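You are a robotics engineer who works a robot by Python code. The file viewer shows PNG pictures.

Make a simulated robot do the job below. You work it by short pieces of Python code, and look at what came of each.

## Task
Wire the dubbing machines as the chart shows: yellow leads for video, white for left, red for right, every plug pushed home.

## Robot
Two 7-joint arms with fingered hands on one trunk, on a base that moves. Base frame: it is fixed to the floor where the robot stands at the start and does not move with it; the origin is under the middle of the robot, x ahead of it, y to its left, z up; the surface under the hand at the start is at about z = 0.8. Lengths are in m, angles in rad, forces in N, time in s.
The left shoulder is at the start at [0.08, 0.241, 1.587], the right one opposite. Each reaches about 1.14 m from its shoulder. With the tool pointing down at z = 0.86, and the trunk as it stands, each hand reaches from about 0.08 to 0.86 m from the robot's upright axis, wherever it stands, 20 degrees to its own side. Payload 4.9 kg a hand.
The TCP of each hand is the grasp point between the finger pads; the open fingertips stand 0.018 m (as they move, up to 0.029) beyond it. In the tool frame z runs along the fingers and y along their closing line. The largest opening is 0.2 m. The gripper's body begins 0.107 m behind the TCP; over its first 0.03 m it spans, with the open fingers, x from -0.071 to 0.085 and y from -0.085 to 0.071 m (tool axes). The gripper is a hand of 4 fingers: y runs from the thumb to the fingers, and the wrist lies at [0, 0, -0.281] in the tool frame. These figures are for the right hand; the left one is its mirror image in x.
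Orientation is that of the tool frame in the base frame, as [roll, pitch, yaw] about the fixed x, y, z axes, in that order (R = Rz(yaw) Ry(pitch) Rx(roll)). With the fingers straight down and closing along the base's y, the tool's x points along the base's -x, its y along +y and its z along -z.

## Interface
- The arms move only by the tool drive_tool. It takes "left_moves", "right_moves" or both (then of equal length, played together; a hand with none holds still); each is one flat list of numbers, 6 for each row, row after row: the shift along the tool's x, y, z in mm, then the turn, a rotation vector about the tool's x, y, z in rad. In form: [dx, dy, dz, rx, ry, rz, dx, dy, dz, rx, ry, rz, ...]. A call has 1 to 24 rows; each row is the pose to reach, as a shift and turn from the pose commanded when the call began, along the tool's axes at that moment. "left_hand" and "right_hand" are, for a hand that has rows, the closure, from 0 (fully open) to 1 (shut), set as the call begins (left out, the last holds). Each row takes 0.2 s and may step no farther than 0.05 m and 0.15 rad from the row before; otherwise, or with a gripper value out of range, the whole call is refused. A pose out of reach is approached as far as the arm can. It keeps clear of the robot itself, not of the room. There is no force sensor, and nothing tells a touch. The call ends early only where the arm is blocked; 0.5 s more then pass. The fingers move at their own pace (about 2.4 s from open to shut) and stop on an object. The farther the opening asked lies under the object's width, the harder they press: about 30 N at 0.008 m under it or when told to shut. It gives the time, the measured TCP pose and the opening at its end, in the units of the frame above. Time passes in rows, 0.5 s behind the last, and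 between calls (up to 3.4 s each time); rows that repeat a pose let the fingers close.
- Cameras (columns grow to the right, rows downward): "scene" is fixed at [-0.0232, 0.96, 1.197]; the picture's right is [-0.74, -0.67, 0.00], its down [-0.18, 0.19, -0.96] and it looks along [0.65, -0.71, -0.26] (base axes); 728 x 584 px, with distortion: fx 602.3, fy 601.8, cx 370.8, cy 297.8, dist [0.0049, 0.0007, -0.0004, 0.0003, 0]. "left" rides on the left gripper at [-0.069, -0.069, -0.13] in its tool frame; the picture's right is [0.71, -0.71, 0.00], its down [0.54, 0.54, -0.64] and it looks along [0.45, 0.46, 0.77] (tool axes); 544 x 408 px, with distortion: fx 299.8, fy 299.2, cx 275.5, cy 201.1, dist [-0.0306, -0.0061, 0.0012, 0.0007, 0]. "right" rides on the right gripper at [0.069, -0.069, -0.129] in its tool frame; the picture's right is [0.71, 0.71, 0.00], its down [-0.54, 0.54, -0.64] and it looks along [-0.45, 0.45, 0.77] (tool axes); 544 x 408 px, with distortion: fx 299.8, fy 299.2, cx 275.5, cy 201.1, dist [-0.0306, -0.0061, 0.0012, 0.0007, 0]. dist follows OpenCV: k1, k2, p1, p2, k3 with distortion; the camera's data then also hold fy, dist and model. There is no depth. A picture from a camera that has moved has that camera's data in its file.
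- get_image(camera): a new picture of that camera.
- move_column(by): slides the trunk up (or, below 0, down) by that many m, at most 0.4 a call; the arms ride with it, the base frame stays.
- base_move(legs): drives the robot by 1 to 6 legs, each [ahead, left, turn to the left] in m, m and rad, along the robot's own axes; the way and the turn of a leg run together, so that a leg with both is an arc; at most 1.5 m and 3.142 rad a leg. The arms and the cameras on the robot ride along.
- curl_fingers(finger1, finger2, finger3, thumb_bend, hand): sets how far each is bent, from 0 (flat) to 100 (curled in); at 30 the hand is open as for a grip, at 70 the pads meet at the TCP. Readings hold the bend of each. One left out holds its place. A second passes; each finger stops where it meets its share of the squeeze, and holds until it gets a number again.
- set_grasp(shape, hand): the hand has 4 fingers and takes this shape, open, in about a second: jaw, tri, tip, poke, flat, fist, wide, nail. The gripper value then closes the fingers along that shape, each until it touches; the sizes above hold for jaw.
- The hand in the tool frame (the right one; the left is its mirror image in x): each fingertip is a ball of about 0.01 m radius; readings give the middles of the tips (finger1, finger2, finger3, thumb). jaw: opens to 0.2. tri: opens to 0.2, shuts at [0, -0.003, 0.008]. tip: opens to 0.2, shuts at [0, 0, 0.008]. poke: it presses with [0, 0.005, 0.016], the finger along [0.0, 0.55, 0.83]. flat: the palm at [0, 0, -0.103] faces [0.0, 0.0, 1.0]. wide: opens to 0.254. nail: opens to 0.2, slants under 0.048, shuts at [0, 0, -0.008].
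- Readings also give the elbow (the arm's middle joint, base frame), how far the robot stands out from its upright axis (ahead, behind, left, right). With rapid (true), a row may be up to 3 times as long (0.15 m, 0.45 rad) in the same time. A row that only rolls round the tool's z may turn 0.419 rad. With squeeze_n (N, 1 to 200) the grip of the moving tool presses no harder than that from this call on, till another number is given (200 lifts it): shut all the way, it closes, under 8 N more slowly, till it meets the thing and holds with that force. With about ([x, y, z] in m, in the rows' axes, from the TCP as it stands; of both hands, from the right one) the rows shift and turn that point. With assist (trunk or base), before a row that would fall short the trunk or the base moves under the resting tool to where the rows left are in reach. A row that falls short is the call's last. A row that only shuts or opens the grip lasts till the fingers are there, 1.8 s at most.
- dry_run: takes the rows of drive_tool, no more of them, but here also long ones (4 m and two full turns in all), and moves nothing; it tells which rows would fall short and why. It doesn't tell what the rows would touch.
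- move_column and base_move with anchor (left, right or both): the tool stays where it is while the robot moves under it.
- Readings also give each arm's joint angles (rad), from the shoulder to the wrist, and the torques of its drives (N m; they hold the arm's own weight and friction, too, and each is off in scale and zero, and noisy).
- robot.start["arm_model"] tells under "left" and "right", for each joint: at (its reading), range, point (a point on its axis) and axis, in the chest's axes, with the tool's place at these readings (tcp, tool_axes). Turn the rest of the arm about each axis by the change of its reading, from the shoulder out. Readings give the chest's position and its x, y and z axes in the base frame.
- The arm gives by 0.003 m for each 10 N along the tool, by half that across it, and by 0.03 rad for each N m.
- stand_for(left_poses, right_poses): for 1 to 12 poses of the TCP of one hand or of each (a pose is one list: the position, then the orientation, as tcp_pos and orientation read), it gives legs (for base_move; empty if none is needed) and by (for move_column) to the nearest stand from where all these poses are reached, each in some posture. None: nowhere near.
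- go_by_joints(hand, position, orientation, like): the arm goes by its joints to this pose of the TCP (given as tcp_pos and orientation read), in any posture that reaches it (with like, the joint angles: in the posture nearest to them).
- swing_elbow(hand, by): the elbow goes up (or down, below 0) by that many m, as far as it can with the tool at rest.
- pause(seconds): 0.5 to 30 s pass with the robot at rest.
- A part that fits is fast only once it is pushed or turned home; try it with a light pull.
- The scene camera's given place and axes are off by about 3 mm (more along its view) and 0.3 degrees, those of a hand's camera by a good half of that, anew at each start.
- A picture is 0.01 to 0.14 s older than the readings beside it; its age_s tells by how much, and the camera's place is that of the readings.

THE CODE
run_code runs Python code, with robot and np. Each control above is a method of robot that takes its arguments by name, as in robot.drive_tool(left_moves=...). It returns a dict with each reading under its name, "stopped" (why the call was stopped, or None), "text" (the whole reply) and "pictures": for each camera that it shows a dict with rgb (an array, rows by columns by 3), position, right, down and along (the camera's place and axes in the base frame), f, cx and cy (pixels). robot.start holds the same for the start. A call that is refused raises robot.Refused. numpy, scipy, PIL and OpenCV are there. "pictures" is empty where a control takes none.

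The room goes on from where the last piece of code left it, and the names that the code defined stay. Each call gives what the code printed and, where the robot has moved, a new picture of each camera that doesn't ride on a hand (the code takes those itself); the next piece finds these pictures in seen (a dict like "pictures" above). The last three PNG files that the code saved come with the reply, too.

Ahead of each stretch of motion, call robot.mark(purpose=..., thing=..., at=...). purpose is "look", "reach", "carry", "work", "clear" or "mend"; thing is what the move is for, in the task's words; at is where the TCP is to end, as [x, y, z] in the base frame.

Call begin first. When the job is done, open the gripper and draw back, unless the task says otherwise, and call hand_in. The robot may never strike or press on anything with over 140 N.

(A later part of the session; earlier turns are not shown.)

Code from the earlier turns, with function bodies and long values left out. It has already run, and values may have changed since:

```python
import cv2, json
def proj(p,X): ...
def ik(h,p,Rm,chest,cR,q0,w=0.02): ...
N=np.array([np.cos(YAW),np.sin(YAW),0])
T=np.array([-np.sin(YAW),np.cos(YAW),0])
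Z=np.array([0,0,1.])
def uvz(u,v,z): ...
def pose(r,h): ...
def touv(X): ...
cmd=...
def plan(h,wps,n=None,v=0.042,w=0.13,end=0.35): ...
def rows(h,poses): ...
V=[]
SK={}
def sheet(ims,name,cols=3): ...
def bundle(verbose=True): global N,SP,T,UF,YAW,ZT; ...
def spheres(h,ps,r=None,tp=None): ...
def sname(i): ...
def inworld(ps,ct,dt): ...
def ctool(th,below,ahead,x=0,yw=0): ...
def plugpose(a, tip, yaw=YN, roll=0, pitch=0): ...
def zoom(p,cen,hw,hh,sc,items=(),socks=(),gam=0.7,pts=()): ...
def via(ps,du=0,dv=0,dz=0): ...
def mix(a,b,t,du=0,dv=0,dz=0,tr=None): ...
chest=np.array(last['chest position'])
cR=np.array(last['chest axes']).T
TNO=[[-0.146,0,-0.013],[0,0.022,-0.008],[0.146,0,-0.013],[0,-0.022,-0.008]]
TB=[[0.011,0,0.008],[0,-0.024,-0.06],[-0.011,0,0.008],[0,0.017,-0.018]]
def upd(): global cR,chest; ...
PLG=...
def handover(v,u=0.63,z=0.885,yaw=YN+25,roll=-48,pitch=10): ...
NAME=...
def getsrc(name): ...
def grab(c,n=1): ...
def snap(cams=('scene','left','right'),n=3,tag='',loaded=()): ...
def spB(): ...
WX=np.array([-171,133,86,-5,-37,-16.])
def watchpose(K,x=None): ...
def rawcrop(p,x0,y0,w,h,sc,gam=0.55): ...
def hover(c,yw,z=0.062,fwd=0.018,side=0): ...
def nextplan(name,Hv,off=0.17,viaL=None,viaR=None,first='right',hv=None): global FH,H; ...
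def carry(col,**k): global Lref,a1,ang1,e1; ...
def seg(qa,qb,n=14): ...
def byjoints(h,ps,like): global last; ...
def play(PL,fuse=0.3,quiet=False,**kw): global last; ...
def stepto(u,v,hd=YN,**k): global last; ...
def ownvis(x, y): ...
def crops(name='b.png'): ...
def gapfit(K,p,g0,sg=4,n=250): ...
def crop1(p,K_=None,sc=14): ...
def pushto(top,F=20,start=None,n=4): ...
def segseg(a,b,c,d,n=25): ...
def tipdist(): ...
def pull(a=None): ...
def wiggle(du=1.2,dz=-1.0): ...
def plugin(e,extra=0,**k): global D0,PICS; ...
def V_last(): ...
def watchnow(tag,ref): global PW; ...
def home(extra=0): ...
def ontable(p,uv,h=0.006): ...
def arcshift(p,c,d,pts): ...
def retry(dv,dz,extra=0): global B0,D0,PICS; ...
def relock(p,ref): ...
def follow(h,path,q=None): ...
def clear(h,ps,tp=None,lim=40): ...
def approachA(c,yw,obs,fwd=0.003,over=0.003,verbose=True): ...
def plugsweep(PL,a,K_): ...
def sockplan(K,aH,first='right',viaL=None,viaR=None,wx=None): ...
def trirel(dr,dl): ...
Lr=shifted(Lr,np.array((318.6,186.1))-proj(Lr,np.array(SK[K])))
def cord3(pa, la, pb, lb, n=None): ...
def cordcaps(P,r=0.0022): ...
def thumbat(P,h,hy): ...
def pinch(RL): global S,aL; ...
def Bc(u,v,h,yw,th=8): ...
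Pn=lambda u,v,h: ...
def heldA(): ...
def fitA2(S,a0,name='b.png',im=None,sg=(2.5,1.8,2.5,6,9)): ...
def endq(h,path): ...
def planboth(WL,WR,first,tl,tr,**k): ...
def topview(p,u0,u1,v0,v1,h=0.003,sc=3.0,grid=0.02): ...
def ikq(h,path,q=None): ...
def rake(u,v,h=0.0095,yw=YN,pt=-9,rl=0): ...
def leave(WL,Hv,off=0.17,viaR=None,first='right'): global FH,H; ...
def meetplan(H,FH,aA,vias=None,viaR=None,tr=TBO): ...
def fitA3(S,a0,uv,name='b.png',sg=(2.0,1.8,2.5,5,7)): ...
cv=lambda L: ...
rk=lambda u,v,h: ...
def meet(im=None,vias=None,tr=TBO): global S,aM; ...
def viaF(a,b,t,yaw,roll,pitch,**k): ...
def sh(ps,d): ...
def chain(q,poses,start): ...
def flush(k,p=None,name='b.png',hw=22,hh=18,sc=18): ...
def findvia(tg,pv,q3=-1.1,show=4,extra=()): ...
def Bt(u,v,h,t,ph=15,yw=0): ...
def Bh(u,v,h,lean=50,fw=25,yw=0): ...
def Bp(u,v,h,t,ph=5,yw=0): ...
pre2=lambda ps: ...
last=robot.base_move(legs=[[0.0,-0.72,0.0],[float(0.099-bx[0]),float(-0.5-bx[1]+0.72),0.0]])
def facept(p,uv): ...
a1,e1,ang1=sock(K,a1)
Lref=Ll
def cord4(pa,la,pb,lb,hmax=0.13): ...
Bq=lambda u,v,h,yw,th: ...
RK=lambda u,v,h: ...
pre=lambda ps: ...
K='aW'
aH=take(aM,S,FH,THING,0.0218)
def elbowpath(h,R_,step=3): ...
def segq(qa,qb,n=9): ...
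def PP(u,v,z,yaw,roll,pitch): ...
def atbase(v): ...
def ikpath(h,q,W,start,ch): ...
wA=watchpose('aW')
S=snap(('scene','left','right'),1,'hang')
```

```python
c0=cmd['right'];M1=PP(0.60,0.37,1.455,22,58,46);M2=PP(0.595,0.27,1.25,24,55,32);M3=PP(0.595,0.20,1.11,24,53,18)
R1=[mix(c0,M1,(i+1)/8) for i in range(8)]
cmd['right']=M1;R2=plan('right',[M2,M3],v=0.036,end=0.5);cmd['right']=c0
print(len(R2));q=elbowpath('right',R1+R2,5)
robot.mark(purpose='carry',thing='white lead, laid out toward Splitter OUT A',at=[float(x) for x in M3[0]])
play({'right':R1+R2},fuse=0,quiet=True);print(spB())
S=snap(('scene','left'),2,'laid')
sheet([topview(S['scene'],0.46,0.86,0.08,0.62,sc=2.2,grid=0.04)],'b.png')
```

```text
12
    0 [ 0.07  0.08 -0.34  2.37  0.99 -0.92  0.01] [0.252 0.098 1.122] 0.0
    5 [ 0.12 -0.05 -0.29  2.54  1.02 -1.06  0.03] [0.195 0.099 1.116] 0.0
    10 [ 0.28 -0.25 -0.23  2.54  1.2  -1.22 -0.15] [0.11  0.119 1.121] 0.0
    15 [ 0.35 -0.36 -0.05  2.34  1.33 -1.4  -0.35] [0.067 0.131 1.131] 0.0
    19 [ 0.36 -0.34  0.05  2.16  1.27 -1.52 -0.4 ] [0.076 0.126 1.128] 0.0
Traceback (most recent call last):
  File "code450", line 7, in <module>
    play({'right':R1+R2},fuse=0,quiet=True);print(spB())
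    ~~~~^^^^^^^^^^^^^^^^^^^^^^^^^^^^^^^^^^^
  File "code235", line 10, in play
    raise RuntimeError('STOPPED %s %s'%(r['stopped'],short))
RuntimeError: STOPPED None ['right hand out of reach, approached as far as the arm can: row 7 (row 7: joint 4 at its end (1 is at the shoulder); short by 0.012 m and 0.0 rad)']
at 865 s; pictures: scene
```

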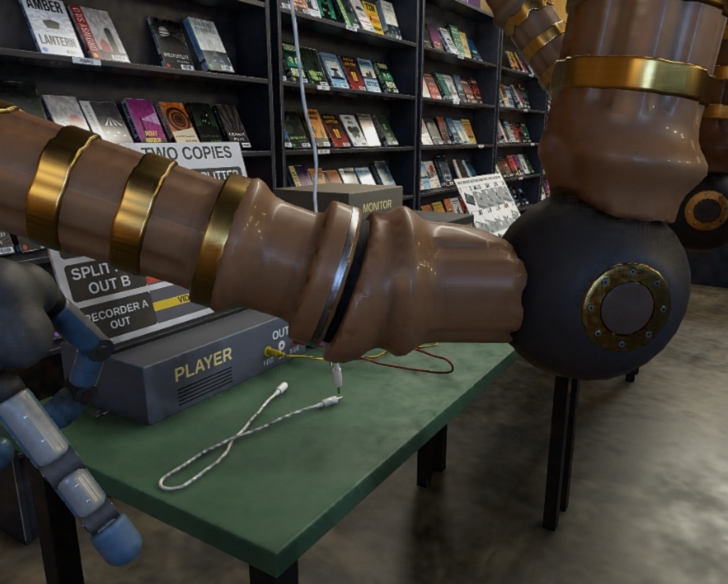

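```python
upd();c,d=inworld(cmd['right'],*ctool(*aH));print(touv(c-0.022*d),np.round(last['right_joint angles'],2))
M1=PP(0.602,0.36,1.43,34,56,42);M2=PP(0.595,0.28,1.27,34,54,30);M3=PP(0.595,0.20,1.11,28,53,18)
R2=plan('right',[M1,M2,M3],v=0.036,end=0.5);print(len(R2));q=elbowpath('right',R2,2)
print(robot.dry_run(right_moves=rows('right',R2))['text'][:200])
```

```text
[0.6226 0.3819 1.4555] [ 0.12 -0.07 -0.28  2.57  1.03 -1.07  0.02]
13
    0 [ 0.15 -0.05 -0.25  2.54  1.14 -1.16  0.01] [0.198 0.096 1.116] 0.0
    2 [ 0.22 -0.06 -0.17  2.49  1.32 -1.36 -0.03] [0.192 0.093 1.116] 0.0
    4 [ 0.26 -0.14 -0.11  2.43  1.36 -1.44 -0.13] [0.156 0.1   1.116] 0.0
    6 [ 0.29 -0.2  -0.06  2.36  1.38 -1.51 -0.22] [0.131 0.106 1.118] 0.0
    8 [ 0.31 -0.25 -0.01  2.29  1.36 -1.55 -0.29] [0.11  0.112 1.121] 0.0
    10 [ 0.34 -0.28  0.03  2.2   1.33 -1.58 -0.36] [0.097 0.116 1.123] 0.0
    12 [ 0.35 -0.29  0.06  2.12  1.29 -1.59 -0.41] [0.093 0.117 1.124] 0.0
every row is in reach
right fingertips at the last pose, as now bent (base frame): [[0.545, 0.306, 1.116], [0.513, 0.242, 1.113], [0.556, 0.298, 1.101], [0.556, 0.28, 1.124]]
at 868 s; pictures: scene
```

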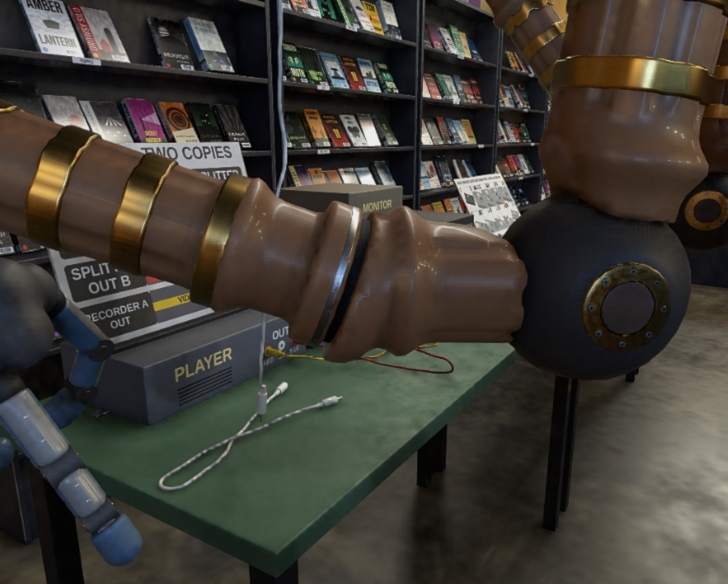

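```python
robot.mark(purpose='carry',thing='white lead, laid out toward Splitter OUT A',at=[float(x) for x in M3[0]])
play({'right':R2},fuse=0,quiet=True);print(spB())
S=snap(('scene','left'),2,'laid')
sheet([topview(S['scene'],0.46,0.86,0.08,0.62,sc=2.2,grid=0.04)],'b.png')
```

```text
20.237835852679506
at 872 s; pictures: scene, b.png
```

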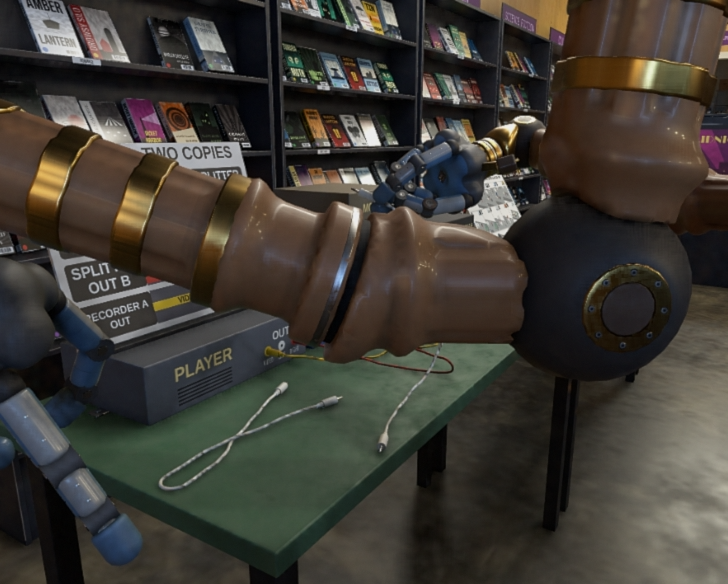

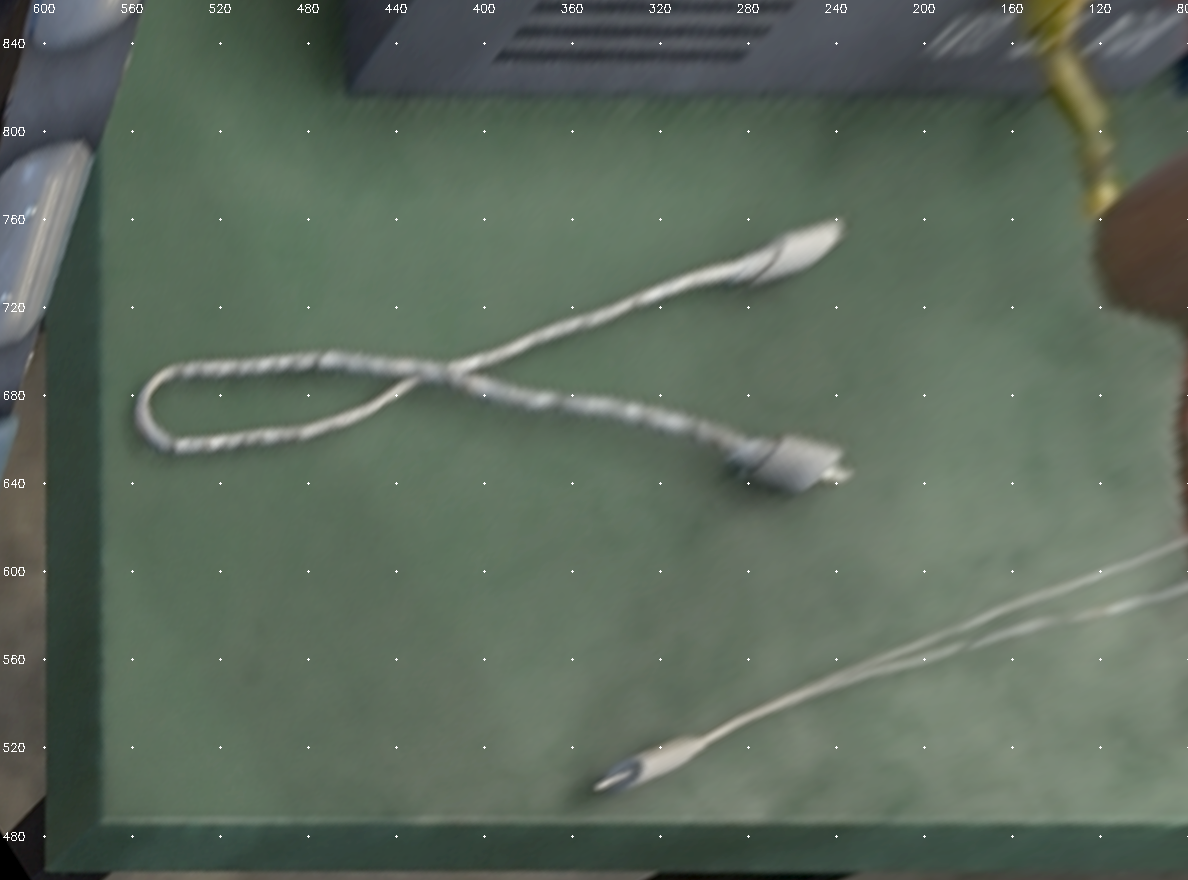

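```python
M4=PP(0.675,0.20,1.09,20,45,12)
print([clear('left',via(cmd['left'],dv=-x),TNO,100) for x in(0.1,0.2,0.35)],[clear('right',via(M4,dv=-x),TB,100) for x in(0,0.2,0.35)])
robot.mark(purpose='carry',thing='white plug, to '+NAME[K],at=[float(x) for x in via(M4,dv=-0.35)[0]])
play({'right':plan('right',[M4],v=0.036,end=0.6)},fuse=0,quiet=True)
stepto(0.099,-0.02);print(last['stopped'],last['robot x, y, heading'],spB())
S=snap(('scene','left'),2,'laid')
sheet([topview(S['scene'],0.46,0.86,-0.1,0.58,sc=2.0,grid=0.04)],'b.png');sheet([cv2.resize(S['left']['rgb'],None,fx=2,fy=2,interpolation=cv2.INTER_CUBIC)],'a.png')
```

```text
[{}, {}, {}] [{}, {}, {}]
[0.1045, 0.0001, 0.173] [ 0.103 -0.02   1.563] None
None [0.1045, 0.0001, 0.173] 20.237835852679506
at 876 s; pictures: scene, b.png, a.png
```

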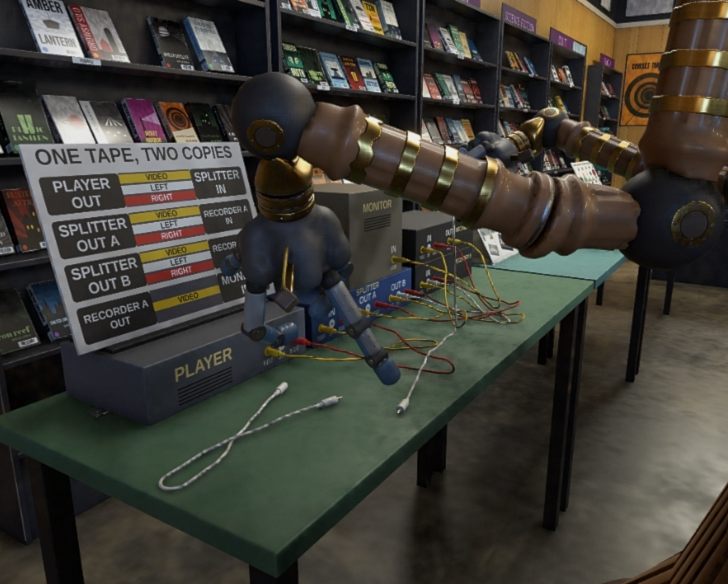

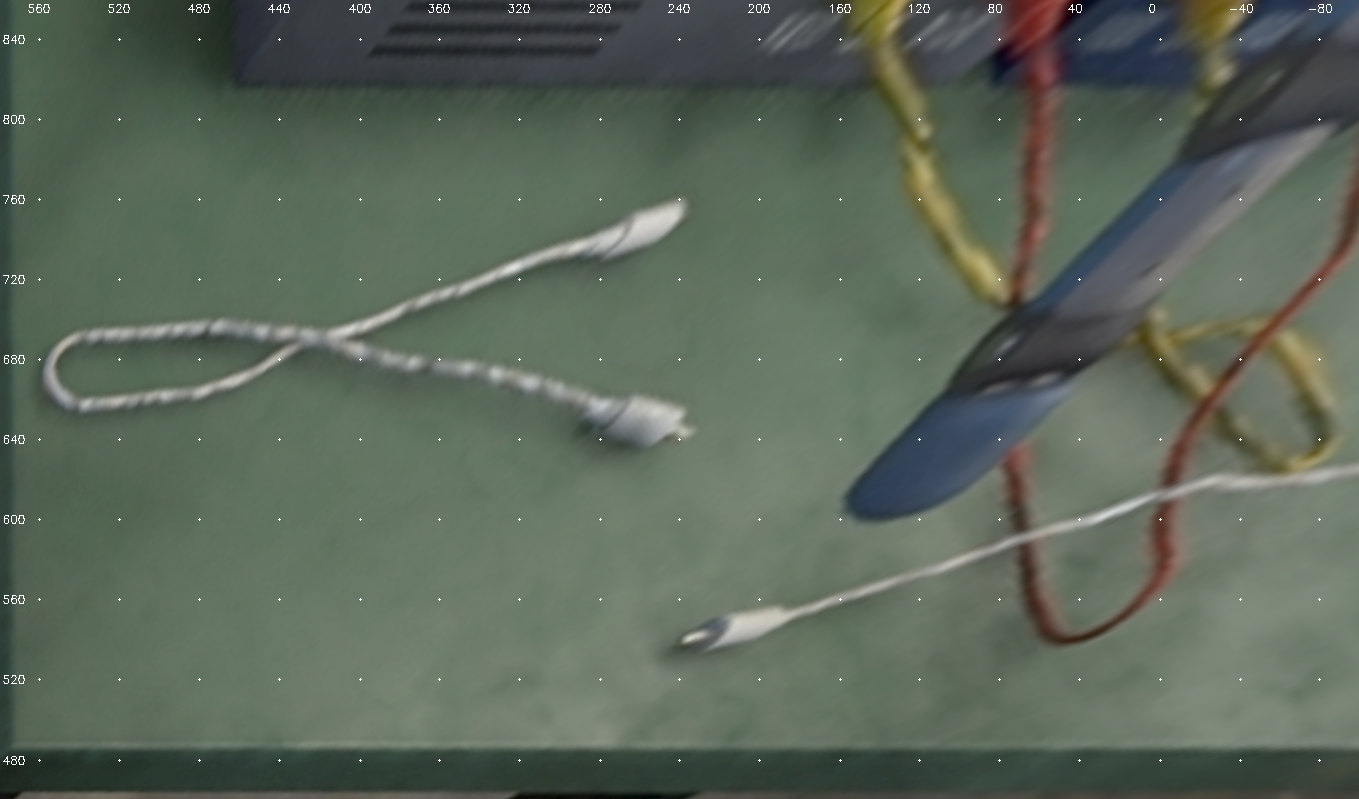

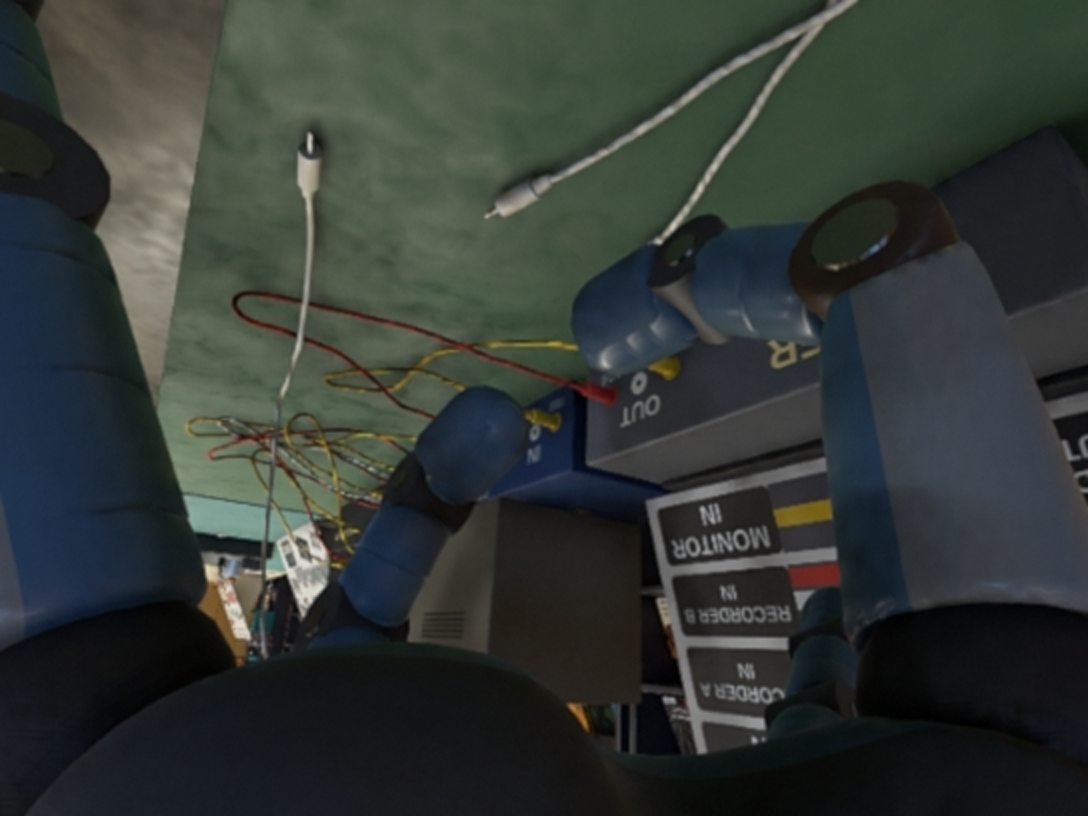

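```python
PLG['W2a']=(uvz(0.543,0.218,ZT+0.006),113)
upd();X=np.array(SK[K]);wA=watchpose(K)
far=plugpose(aH,X-0.06*N+0.03*Z)
vR=[mix(cmd['right'],far,0.6,tr=0.75,du=-0.015),far];vL=[mix(cmd['left'],wA,0.55,du=-0.02,dz=0.012)]
PL,sw=sockplan(K,aH,viaR=vR,viaL=vL);print(sw)
q=elbowpath('left',PL['left'],2)
```

```text
rows 10 lead 0 ((27.4, 'f2.13', 'cam', 9), {('left', 'split'): (16.8, 'f3.14', 9), ('right', 'table'): (21.3, 'f1.14', 9)})
left hand would fall short: row 7, 8, 9, 10 (row 7: joint 1 at its end (1 is at the shoulder); short by 0.021 m and 0.035 rad; another posture of the arm reaches the last pose; with assist the robot looks for a place from which the rows are in reach)
left fingertips at the last pose, as now bent (base frame): [[0.5, 0.141, 0.965], [0.639, 0.109, 0.938], [0.778, 0.118, 0.888], [0.635, 0.146, 0.912]]
right fingertips at the last pose, as now bent (base frame): [[0.771, 0.026, 0.834], [0.718, 0.004, 0.876], [0.776, 0.006, 0.834], [0.774, 0.016, 0.862]]
   right [ 0.13 -0.02 -0.43  1.58 -0.17 -1.    0.3 ] j6 max -1.00 margin 0.42
   left [ 0.64  0.46 -1.12  1.36  1.1  -1.68 -1.26] j6 max -1.68 margin 0.02
plugs (3.6, 'aR', 'f3.12', 9, 10)
((-99,), {})
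    0 [ 1.64  0.01 -1.06  1.91  0.51 -1.95 -2.14] [0.212 0.248 1.117] 0.0
    2 [ 0.86 -0.01 -0.46  1.91  0.49 -1.99 -1.96] [0.212 0.235 1.116] 2.2
    4 [ 1.42  0.13 -1.31  1.82  0.67 -1.95 -1.64] [0.227 0.284 1.122] 0.0
    6 [ 1.05  0.28 -1.23  1.66  0.87 -1.84 -1.38] [0.279 0.322 1.138] 0.0
    8 [ 0.73  0.42 -1.15  1.44  1.05 -1.71 -1.27] [0.35  0.325 1.162] 0.0
    9 [ 0.64  0.46 -1.12  1.36  1.1  -1.68 -1.26] [0.37 0.32 1.17] 0.0
at 876 s; pictures: scene
```

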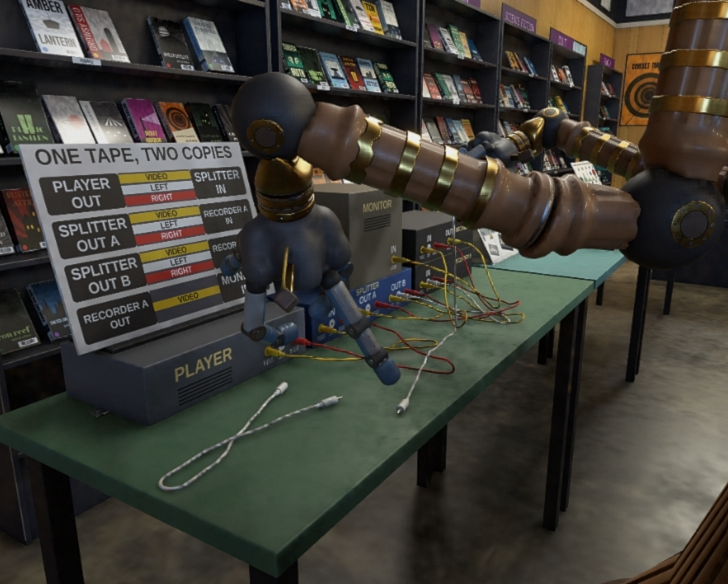

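```python
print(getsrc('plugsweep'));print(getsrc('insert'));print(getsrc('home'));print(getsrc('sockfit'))
q0=np.array(last['left_joint angles']);qw,ep,er=ik('left',wA[0],wA[1],chest,cR,np.array([0.55,0.4,-0.95,1.37,1.0,-1.75,-1.3]));print(np.round(qw,2),np.round(seg(q0,qw),3))
```

```text
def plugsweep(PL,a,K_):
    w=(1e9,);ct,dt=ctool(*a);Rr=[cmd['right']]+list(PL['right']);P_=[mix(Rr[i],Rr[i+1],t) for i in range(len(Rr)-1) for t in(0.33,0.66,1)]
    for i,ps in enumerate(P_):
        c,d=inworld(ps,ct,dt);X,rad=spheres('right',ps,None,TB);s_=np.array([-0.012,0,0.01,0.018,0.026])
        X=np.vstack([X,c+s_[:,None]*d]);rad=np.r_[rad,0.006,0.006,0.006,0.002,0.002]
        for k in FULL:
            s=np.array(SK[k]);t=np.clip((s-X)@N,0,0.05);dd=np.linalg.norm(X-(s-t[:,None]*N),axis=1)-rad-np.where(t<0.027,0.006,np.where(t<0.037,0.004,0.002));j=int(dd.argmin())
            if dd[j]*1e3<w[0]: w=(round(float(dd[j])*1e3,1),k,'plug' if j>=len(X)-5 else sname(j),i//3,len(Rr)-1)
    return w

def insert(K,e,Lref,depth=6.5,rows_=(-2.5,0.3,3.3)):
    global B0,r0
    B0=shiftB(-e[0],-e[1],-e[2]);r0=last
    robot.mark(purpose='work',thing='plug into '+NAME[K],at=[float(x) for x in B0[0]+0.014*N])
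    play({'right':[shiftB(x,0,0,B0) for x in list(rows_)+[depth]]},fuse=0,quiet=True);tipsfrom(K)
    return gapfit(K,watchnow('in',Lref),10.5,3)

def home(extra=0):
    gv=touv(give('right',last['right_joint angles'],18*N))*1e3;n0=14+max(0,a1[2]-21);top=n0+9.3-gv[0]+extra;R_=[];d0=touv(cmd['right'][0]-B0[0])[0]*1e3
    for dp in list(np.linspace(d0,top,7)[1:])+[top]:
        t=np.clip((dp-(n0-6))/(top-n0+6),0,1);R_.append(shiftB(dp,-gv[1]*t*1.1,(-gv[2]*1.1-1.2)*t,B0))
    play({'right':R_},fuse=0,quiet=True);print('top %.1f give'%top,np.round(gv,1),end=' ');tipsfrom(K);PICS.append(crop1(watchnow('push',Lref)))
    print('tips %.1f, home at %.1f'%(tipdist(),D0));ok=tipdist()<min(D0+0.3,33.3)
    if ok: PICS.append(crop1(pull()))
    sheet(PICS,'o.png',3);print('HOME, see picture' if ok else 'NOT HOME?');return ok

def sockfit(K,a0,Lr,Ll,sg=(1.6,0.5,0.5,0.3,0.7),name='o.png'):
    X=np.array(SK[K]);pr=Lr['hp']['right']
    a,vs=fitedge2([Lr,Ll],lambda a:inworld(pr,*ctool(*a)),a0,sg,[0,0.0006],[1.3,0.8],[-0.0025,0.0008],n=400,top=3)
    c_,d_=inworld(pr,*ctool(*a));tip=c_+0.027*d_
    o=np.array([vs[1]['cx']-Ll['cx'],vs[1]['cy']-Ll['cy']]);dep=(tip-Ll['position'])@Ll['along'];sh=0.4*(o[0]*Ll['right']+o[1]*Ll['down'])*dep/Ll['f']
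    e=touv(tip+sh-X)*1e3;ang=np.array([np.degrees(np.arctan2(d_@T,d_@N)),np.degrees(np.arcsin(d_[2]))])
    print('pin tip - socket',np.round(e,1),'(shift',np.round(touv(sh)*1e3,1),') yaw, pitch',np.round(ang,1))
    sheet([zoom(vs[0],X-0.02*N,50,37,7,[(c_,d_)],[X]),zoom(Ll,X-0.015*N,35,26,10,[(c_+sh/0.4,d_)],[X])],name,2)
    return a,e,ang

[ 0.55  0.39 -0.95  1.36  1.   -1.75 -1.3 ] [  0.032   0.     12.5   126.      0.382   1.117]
at 876 s; pictures: none, as the robot has not moved
```

```python
def nbgap(ps,keys):
    Xs,rad=spheres('right',ps,None,TB);o=[]
    for k in keys:
        s=np.array(SK[k]);t=np.clip((s-Xs)@N,0,0.06);dd=np.linalg.norm(Xs-(s-t[:,None]*N),axis=1)-rad-np.where(t<0.027,0.006,np.where(t<0.037,0.004,0.002));j=int(dd.argmin());o.append((k,round(float(dd[j])*1e3,1),sname(j)))
    return o
for ro in(-8,-4,0,4,8):
    print(ro,[nbgap(plugpose(aH,X+dx*N,roll=ro),['aY','aR']) for dx in(-0.005,0.014)])
```

```text
-8 [[('aY', -2.4, 'f1.11'), ('aR', 3.9, 'f3.12')], [('aY', -2.8, 'f1.11'), ('aR', 3.5, 'f3.13')]]
-4 [[('aY', -0.9, 'f1.11'), ('aR', 2.5, 'f3.11')], [('aY', -1.2, 'f1.11'), ('aR', 2.5, 'f3.11')]]
0 [[('aY', 0.8, 'f1.11'), ('aR', 0.7, 'f3.11')], [('aY', 0.5, 'f1.11'), ('aR', 0.7, 'f3.11')]]
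4 [[('aY', 2.3, 'f1.12'), ('aR', -1.0, 'f3.11')], [('aY', 2.3, 'f1.11'), ('aR', -1.0, 'f3.11')]]
8 [[('aY', 3.5, 'f1.12'), ('aR', -2.6, 'f3.11')], [('aY', 3.5, 'f1.12'), ('aR', -2.6, 'f3.11')]]
at 876 s; pictures: none, as the robot has not moved
```

```python
wB=via(wA,du=-0.025,dv=0.035,dz=0.02);qw,ep,er=ik('left',wB[0],wB[1],chest,cR,np.array([0.55,0.4,-0.9,1.45,0.95,-1.8,-1.3]));sg_=seg(q0,qw);print(np.round(qw,2),np.round(sg_,3))
assert sg_[2]>25
robot.mark(purpose='look',thing='white socket of Splitter OUT A',at=[float(x) for x in wA[0]])
byjoints('left',wB,qw)
ok=carry('white',viaR=vR,viaL=[mix(cmd['left'],wA,0.5)])
if ok: crops()
```

```text
[ 0.65  0.3  -0.9   1.5   0.92 -1.89 -1.32] [  0.027   0.001  42.6   145.3     0.341   1.117]
left t 880.1 None err [-0.7 -0.3  0.4] [ 0.7   0.3  -0.96  1.52  0.93 -1.88 -1.31]
rows 10 lead 0 ((23.4, 'f2.8', 'palm', 7), {('left', 'split'): (16.8, 'f3.14', 9), ('right', 'table'): (21.3, 'f1.14', 9)})
   right [ 0.13 -0.02 -0.43  1.58 -0.17 -0.99  0.3 ] j6 max -0.99 margin 0.42
   left [ 0.55  0.39 -0.94  1.36  1.   -1.75 -1.3 ] j6 max -1.75 margin 0.15
plugs (3.6, 'aR', 'f3.12', 9, 10)
B spacing 20.2
left lock mm [-0.8 -0.8  0.3] mrad [-0.8 -0.1 -1.9] [('aW', [-0.2, -0.0])]
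right lock mm [ 0.1 -0.8 -0.4] mrad [-0.5  0.1 -0.4] [('inW', [-0.1, 0.0])]
edge fit [33.1 -0.9 21.8 -0.5 -2.5] scores [14, 38] off [[0.6, -1.3]] alts [44, 44, 42]
pin tip - socket [-5.3  0.7 -0.9] (shift [-0.2  0.2 -0.5] ) yaw, pitch [-0.1  0.9]
socket px [318.5 192. ] [377.5 281.8] tip px [315.4 189.3] [375.3 278. ]
at 883 s; pictures: scene, o.png, b.png
```

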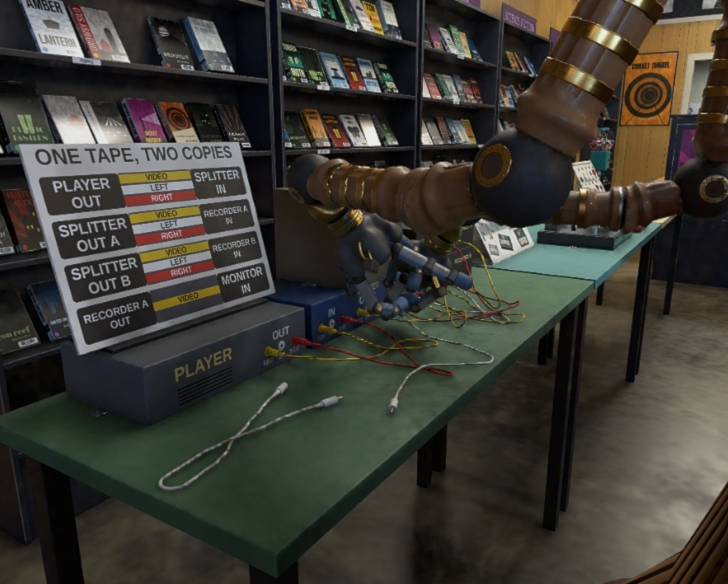

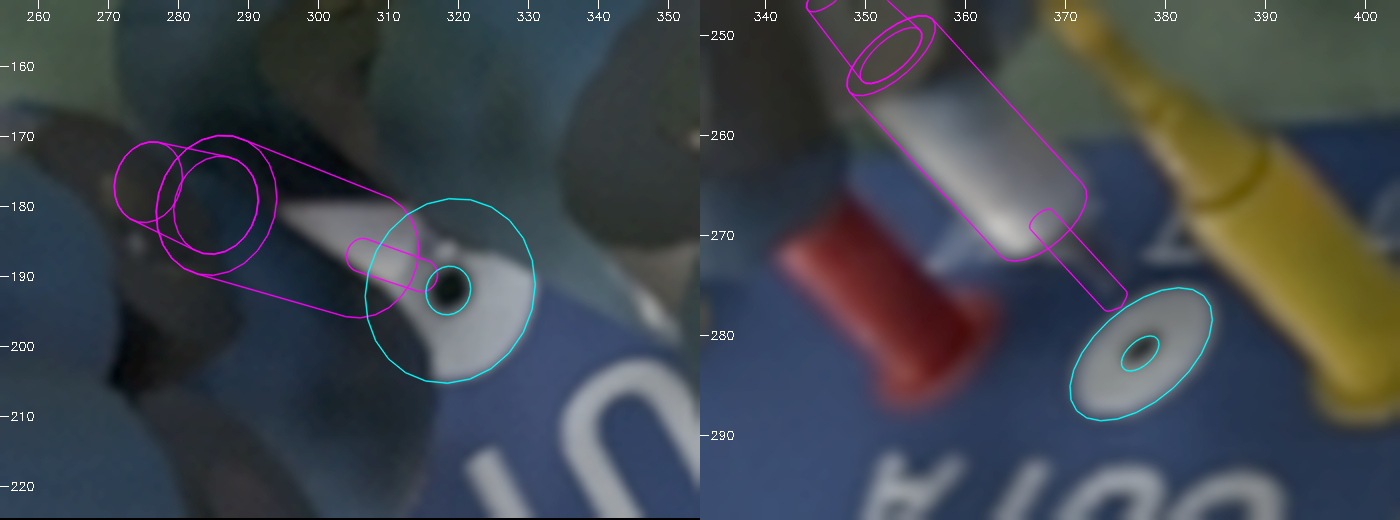

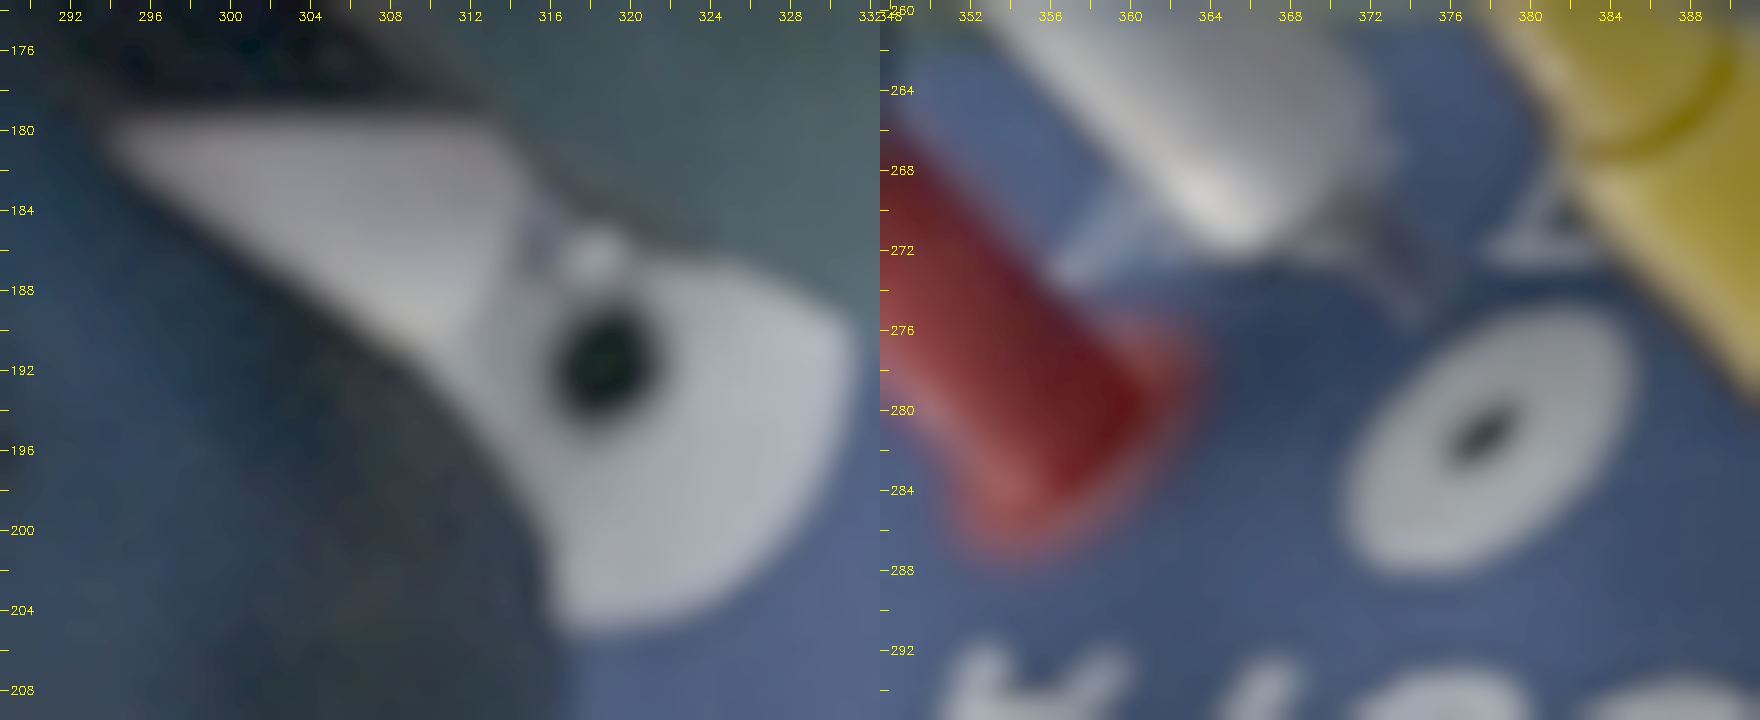

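```python
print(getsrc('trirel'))
for a_,b_ in[((-2.4,-5.1),(-2.3,-5.0)),((-2.0,-4.6),(-2.0,-4.3)),((-1.2,-5.3),(-2.3,-5.0))]: print(trirel(a_,b_))
X=np.array(SK[K]);t=X+uvz(*(np.array(e1)+[-0.1,0.8,-0.6])*1e-3);print(proj(Lr,t)-proj(Lr,X),proj(Lref,t)-proj(Lref,X))
```

```text
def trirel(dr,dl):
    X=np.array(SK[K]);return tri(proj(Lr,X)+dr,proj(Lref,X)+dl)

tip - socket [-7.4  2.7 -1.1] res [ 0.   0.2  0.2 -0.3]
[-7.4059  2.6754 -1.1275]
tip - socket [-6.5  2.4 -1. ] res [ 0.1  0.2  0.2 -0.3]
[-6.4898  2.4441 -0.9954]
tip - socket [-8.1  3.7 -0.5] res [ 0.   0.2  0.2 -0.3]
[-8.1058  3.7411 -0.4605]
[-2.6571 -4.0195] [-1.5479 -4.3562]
at 883 s; pictures: none, as the robot has not moved
```

```python
pl=grab('left',16);pr_=grab('right',16)
def enh(p,x0,y0,w,h,sc,lo,hi):
    im=cv2.resize(p['rgb'][y0:y0+h,x0:x0+w].astype(np.float32),None,fx=sc,fy=sc,interpolation=cv2.INTER_CUBIC);im=np.clip((im-lo)/(hi-lo),0,1);im=np.ascontiguousarray((im*255).astype(np.uint8))
    for x in range(x0+x0%2,x0+w,2): cv2.putText(im,str(x),(int((x-x0+.5)*sc)-12,20),0,0.4,(255,255,0),1);cv2.line(im,(int((x-x0+.5)*sc),0),(int((x-x0+.5)*sc),8),(255,255,0),1)
    for y in range(y0+y0%2,y0+h,2): cv2.putText(im,str(y),(10,int((y-y0+.5)*sc)+4),0,0.4,(255,255,0),1);cv2.line(im,(0,int((y-y0+.5)*sc)),(8,int((y-y0+.5)*sc)),(255,255,0),1)
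    return im
print(pl['rgb'][268:280,372].tolist())
sheet([enh(pr_,305,176,24,24,32,20,150),enh(pl,361,262,24,24,32,15,110)],'a.png',2)
```

```text
[[43, 49, 61], [34, 38, 48], [26, 29, 37], [25, 27, 34], [28, 29, 37], [28, 31, 41], [21, 27, 40], [13, 21, 36], [11, 20, 37], [11, 20, 40], [12, 22, 41], [14, 23, 41]]
at 883 s; pictures: a.png
```

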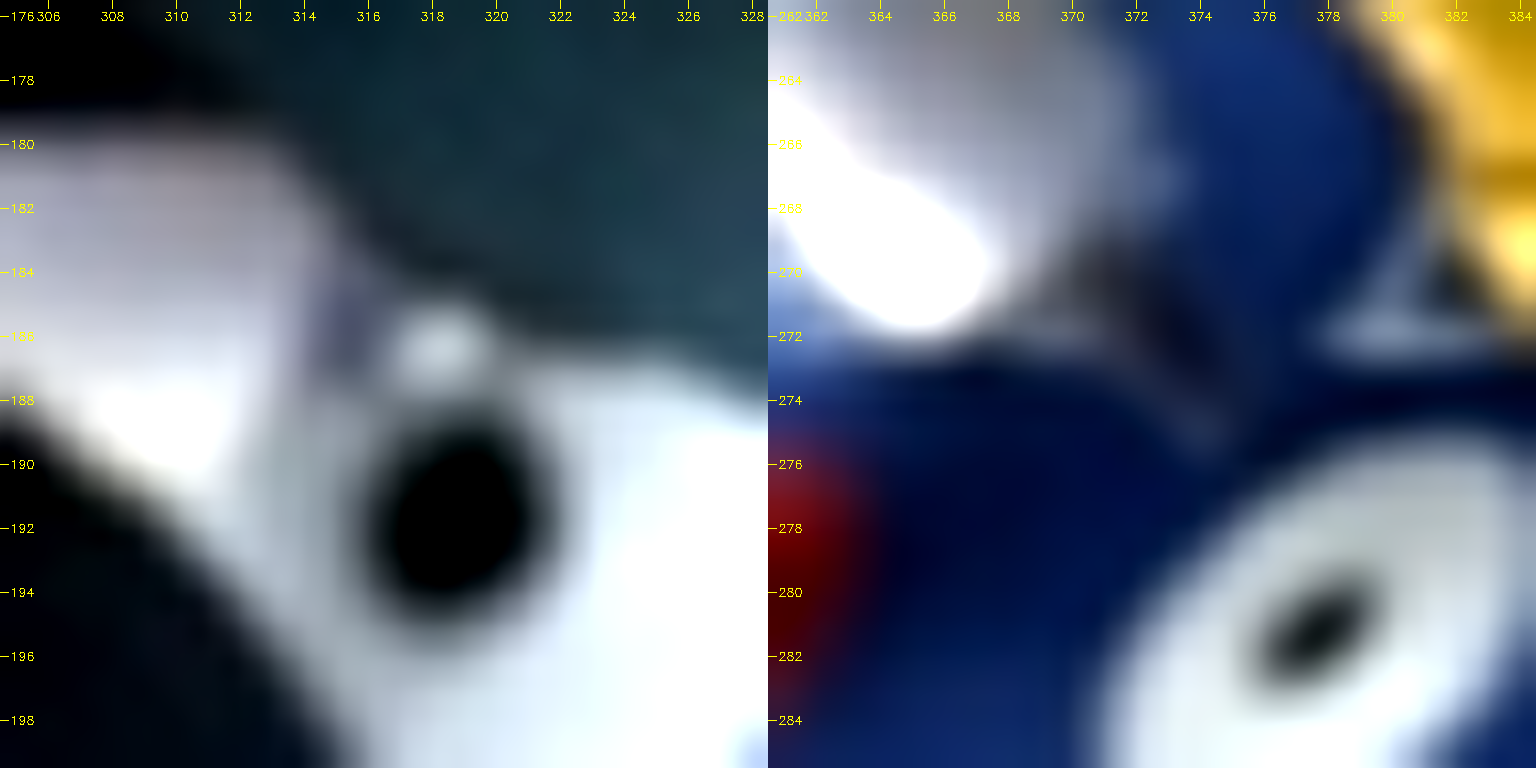

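```python
print(trirel((-3.1,-5.0),(-1.7,-5.2)))
ok=plugin((-5.8,1.85,-1.5));print(ok)
```

```text
tip - socket [-6.4  1.9 -1.9] res [ 0.  0.  0. -0.]
[-6.386   1.8935 -1.9284]
force [ 2.5 -0.1 -0.1] tips from socket [-43.1  -0.6  -0.7] bent -0.9 apart 19.2
[shift 0.1 -0.3] gap 10.4 yaw 2.1 pitch 0.6 scores [27, 26, 29, 29, 27, 24, 25, 26, 26, 28, 36, 38, 38, 36, 33, 28, 23] hole grey 38
top 29.5 give [-5.4  1.3 -4.5] force [16.1  0.1 -1.3] tips from socket [-32.5  -0.2  -1.1] bent -7.1 apart 19.8
[no shift, cc 0.67] [ 0.4784 -0.4967] tips 32.5, home at 32.7
force [-6.5  0.4  0.5] tips from socket [-34.7   0.5  -0.4] bent 2.6 apart 20.4
[shift -0.7 -0.6] HOME, see picture
True
at 887 s; pictures: scene, o.png
```

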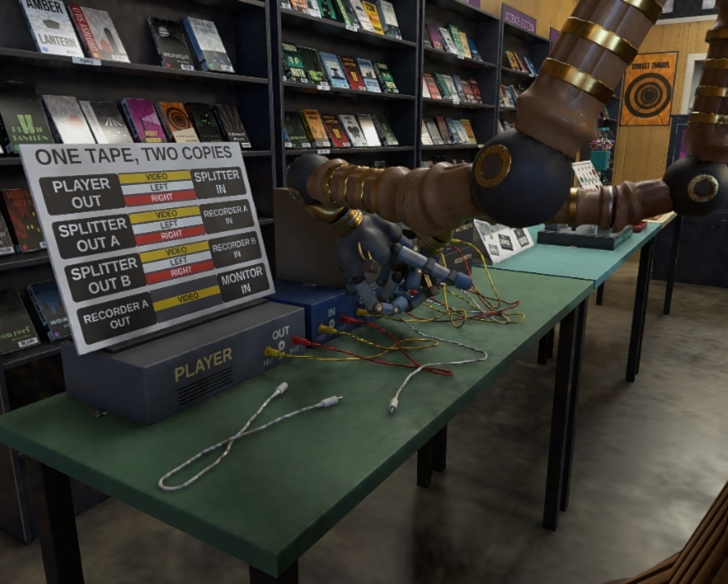

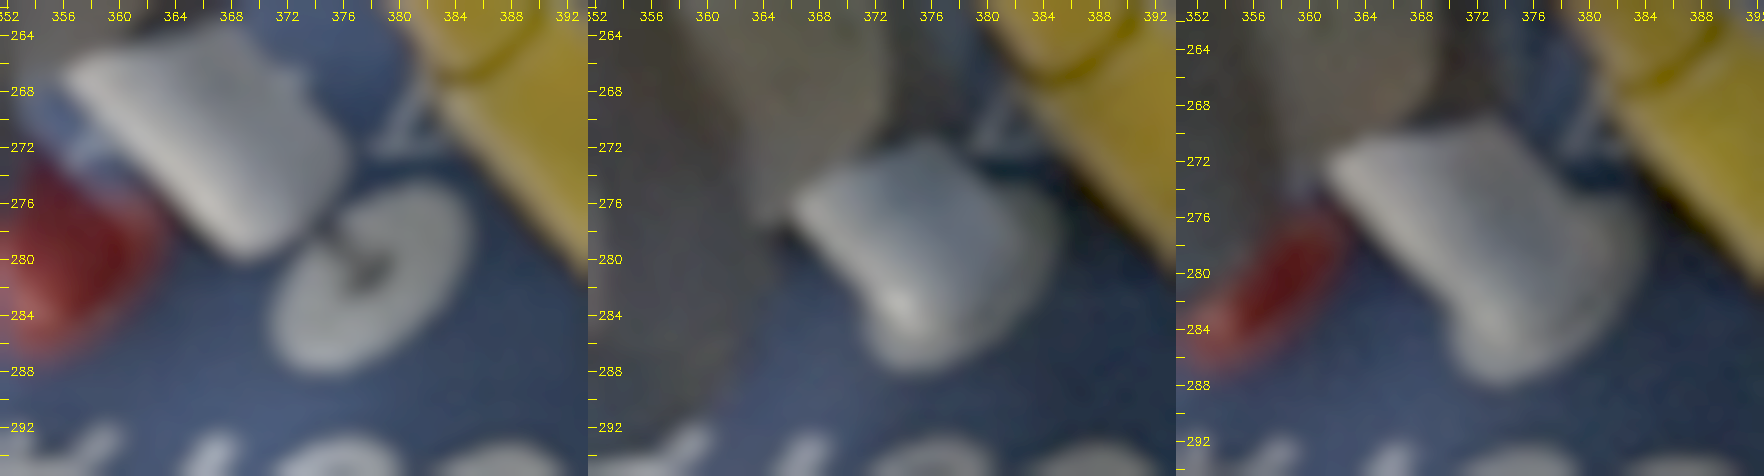

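```python
flush(K)
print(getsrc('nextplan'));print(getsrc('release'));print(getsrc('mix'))
Ss=snap(('scene',),3,'s')['scene'];sheet([topview(Ss,0.46,0.84,-0.2,0.36,sc=2.4,grid=0.04)],'b.png')
```

```text
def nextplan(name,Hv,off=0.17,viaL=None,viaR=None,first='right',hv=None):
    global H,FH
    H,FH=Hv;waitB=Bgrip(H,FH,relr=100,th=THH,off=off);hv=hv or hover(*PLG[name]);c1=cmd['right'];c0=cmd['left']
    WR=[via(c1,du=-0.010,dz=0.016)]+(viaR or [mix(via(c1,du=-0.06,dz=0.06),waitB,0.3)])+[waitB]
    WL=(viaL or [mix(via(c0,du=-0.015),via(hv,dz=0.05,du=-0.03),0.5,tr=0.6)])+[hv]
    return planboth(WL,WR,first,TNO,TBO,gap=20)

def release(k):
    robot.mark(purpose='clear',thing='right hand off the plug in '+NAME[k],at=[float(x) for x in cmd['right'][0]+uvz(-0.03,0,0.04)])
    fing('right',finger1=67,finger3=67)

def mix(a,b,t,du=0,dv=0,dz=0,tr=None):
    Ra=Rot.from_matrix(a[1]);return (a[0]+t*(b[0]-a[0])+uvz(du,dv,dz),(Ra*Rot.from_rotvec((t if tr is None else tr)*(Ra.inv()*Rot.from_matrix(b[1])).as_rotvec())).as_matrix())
at 887 s; pictures: b.png
```

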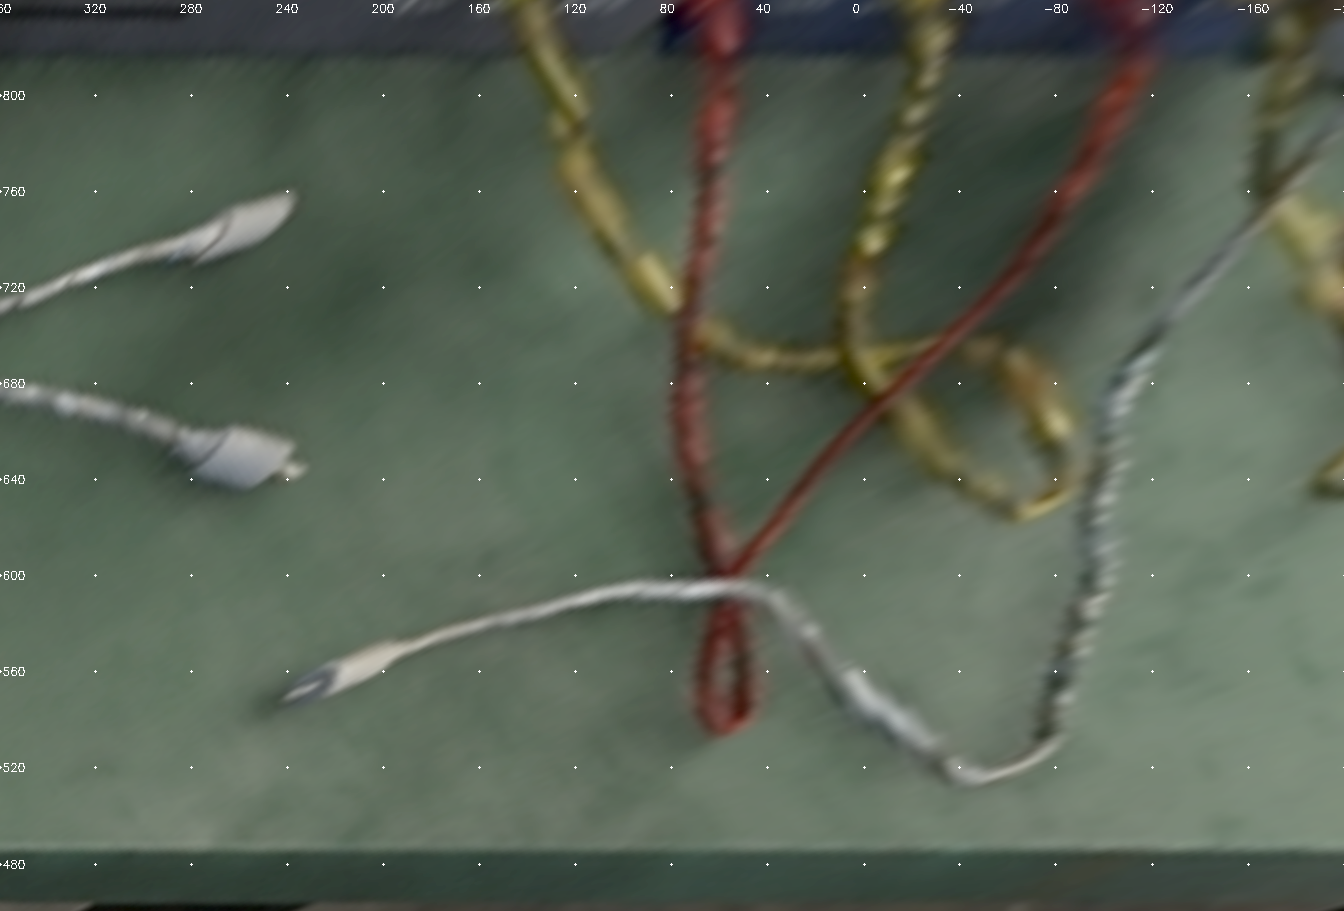

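```python
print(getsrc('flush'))
r_=flush(K)
if r_ is not None: sheet(r_ if isinstance(r_,list) else [r_],'a.png',2)
PLG['W2a']=(uvz(0.554,0.219,ZT+0.006),120)
hv=hover(*PLG['W2a'],z=0.07,fwd=0.02,side=0.0);c0=cmd['left']
vL=[mix(c0,hv,0.35,tr=0.65,dz=0.02,du=-0.0)]
PL,sw=nextplan('W2a',handover(0.05,0.60,0.91),off=0.17,viaL=vL,hv=hv);print(sw);q=elbowpath('left',PL['left'],2)
```

```text
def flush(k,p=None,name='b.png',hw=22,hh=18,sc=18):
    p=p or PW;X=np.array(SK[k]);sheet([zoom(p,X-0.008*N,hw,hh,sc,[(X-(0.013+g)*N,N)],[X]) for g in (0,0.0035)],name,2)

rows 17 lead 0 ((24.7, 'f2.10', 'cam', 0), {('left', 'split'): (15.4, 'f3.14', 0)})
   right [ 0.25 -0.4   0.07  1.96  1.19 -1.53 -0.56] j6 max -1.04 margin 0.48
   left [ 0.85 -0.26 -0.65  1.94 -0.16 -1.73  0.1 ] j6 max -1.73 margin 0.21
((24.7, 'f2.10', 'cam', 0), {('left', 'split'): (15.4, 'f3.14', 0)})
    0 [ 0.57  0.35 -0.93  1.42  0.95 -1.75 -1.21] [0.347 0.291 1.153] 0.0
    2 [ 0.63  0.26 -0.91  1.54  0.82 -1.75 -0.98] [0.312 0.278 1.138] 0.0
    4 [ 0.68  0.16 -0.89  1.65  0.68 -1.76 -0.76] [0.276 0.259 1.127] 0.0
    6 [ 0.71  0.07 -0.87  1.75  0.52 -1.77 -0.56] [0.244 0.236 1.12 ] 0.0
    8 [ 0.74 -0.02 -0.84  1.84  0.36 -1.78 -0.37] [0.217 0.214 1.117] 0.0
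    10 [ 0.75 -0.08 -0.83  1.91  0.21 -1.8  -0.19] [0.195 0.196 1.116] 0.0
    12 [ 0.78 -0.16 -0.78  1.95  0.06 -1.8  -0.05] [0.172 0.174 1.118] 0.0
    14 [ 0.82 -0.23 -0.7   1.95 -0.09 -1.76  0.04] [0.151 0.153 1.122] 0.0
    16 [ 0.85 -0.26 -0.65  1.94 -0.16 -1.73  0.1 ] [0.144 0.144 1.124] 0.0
at 887 s; pictures: scene, b.png
```

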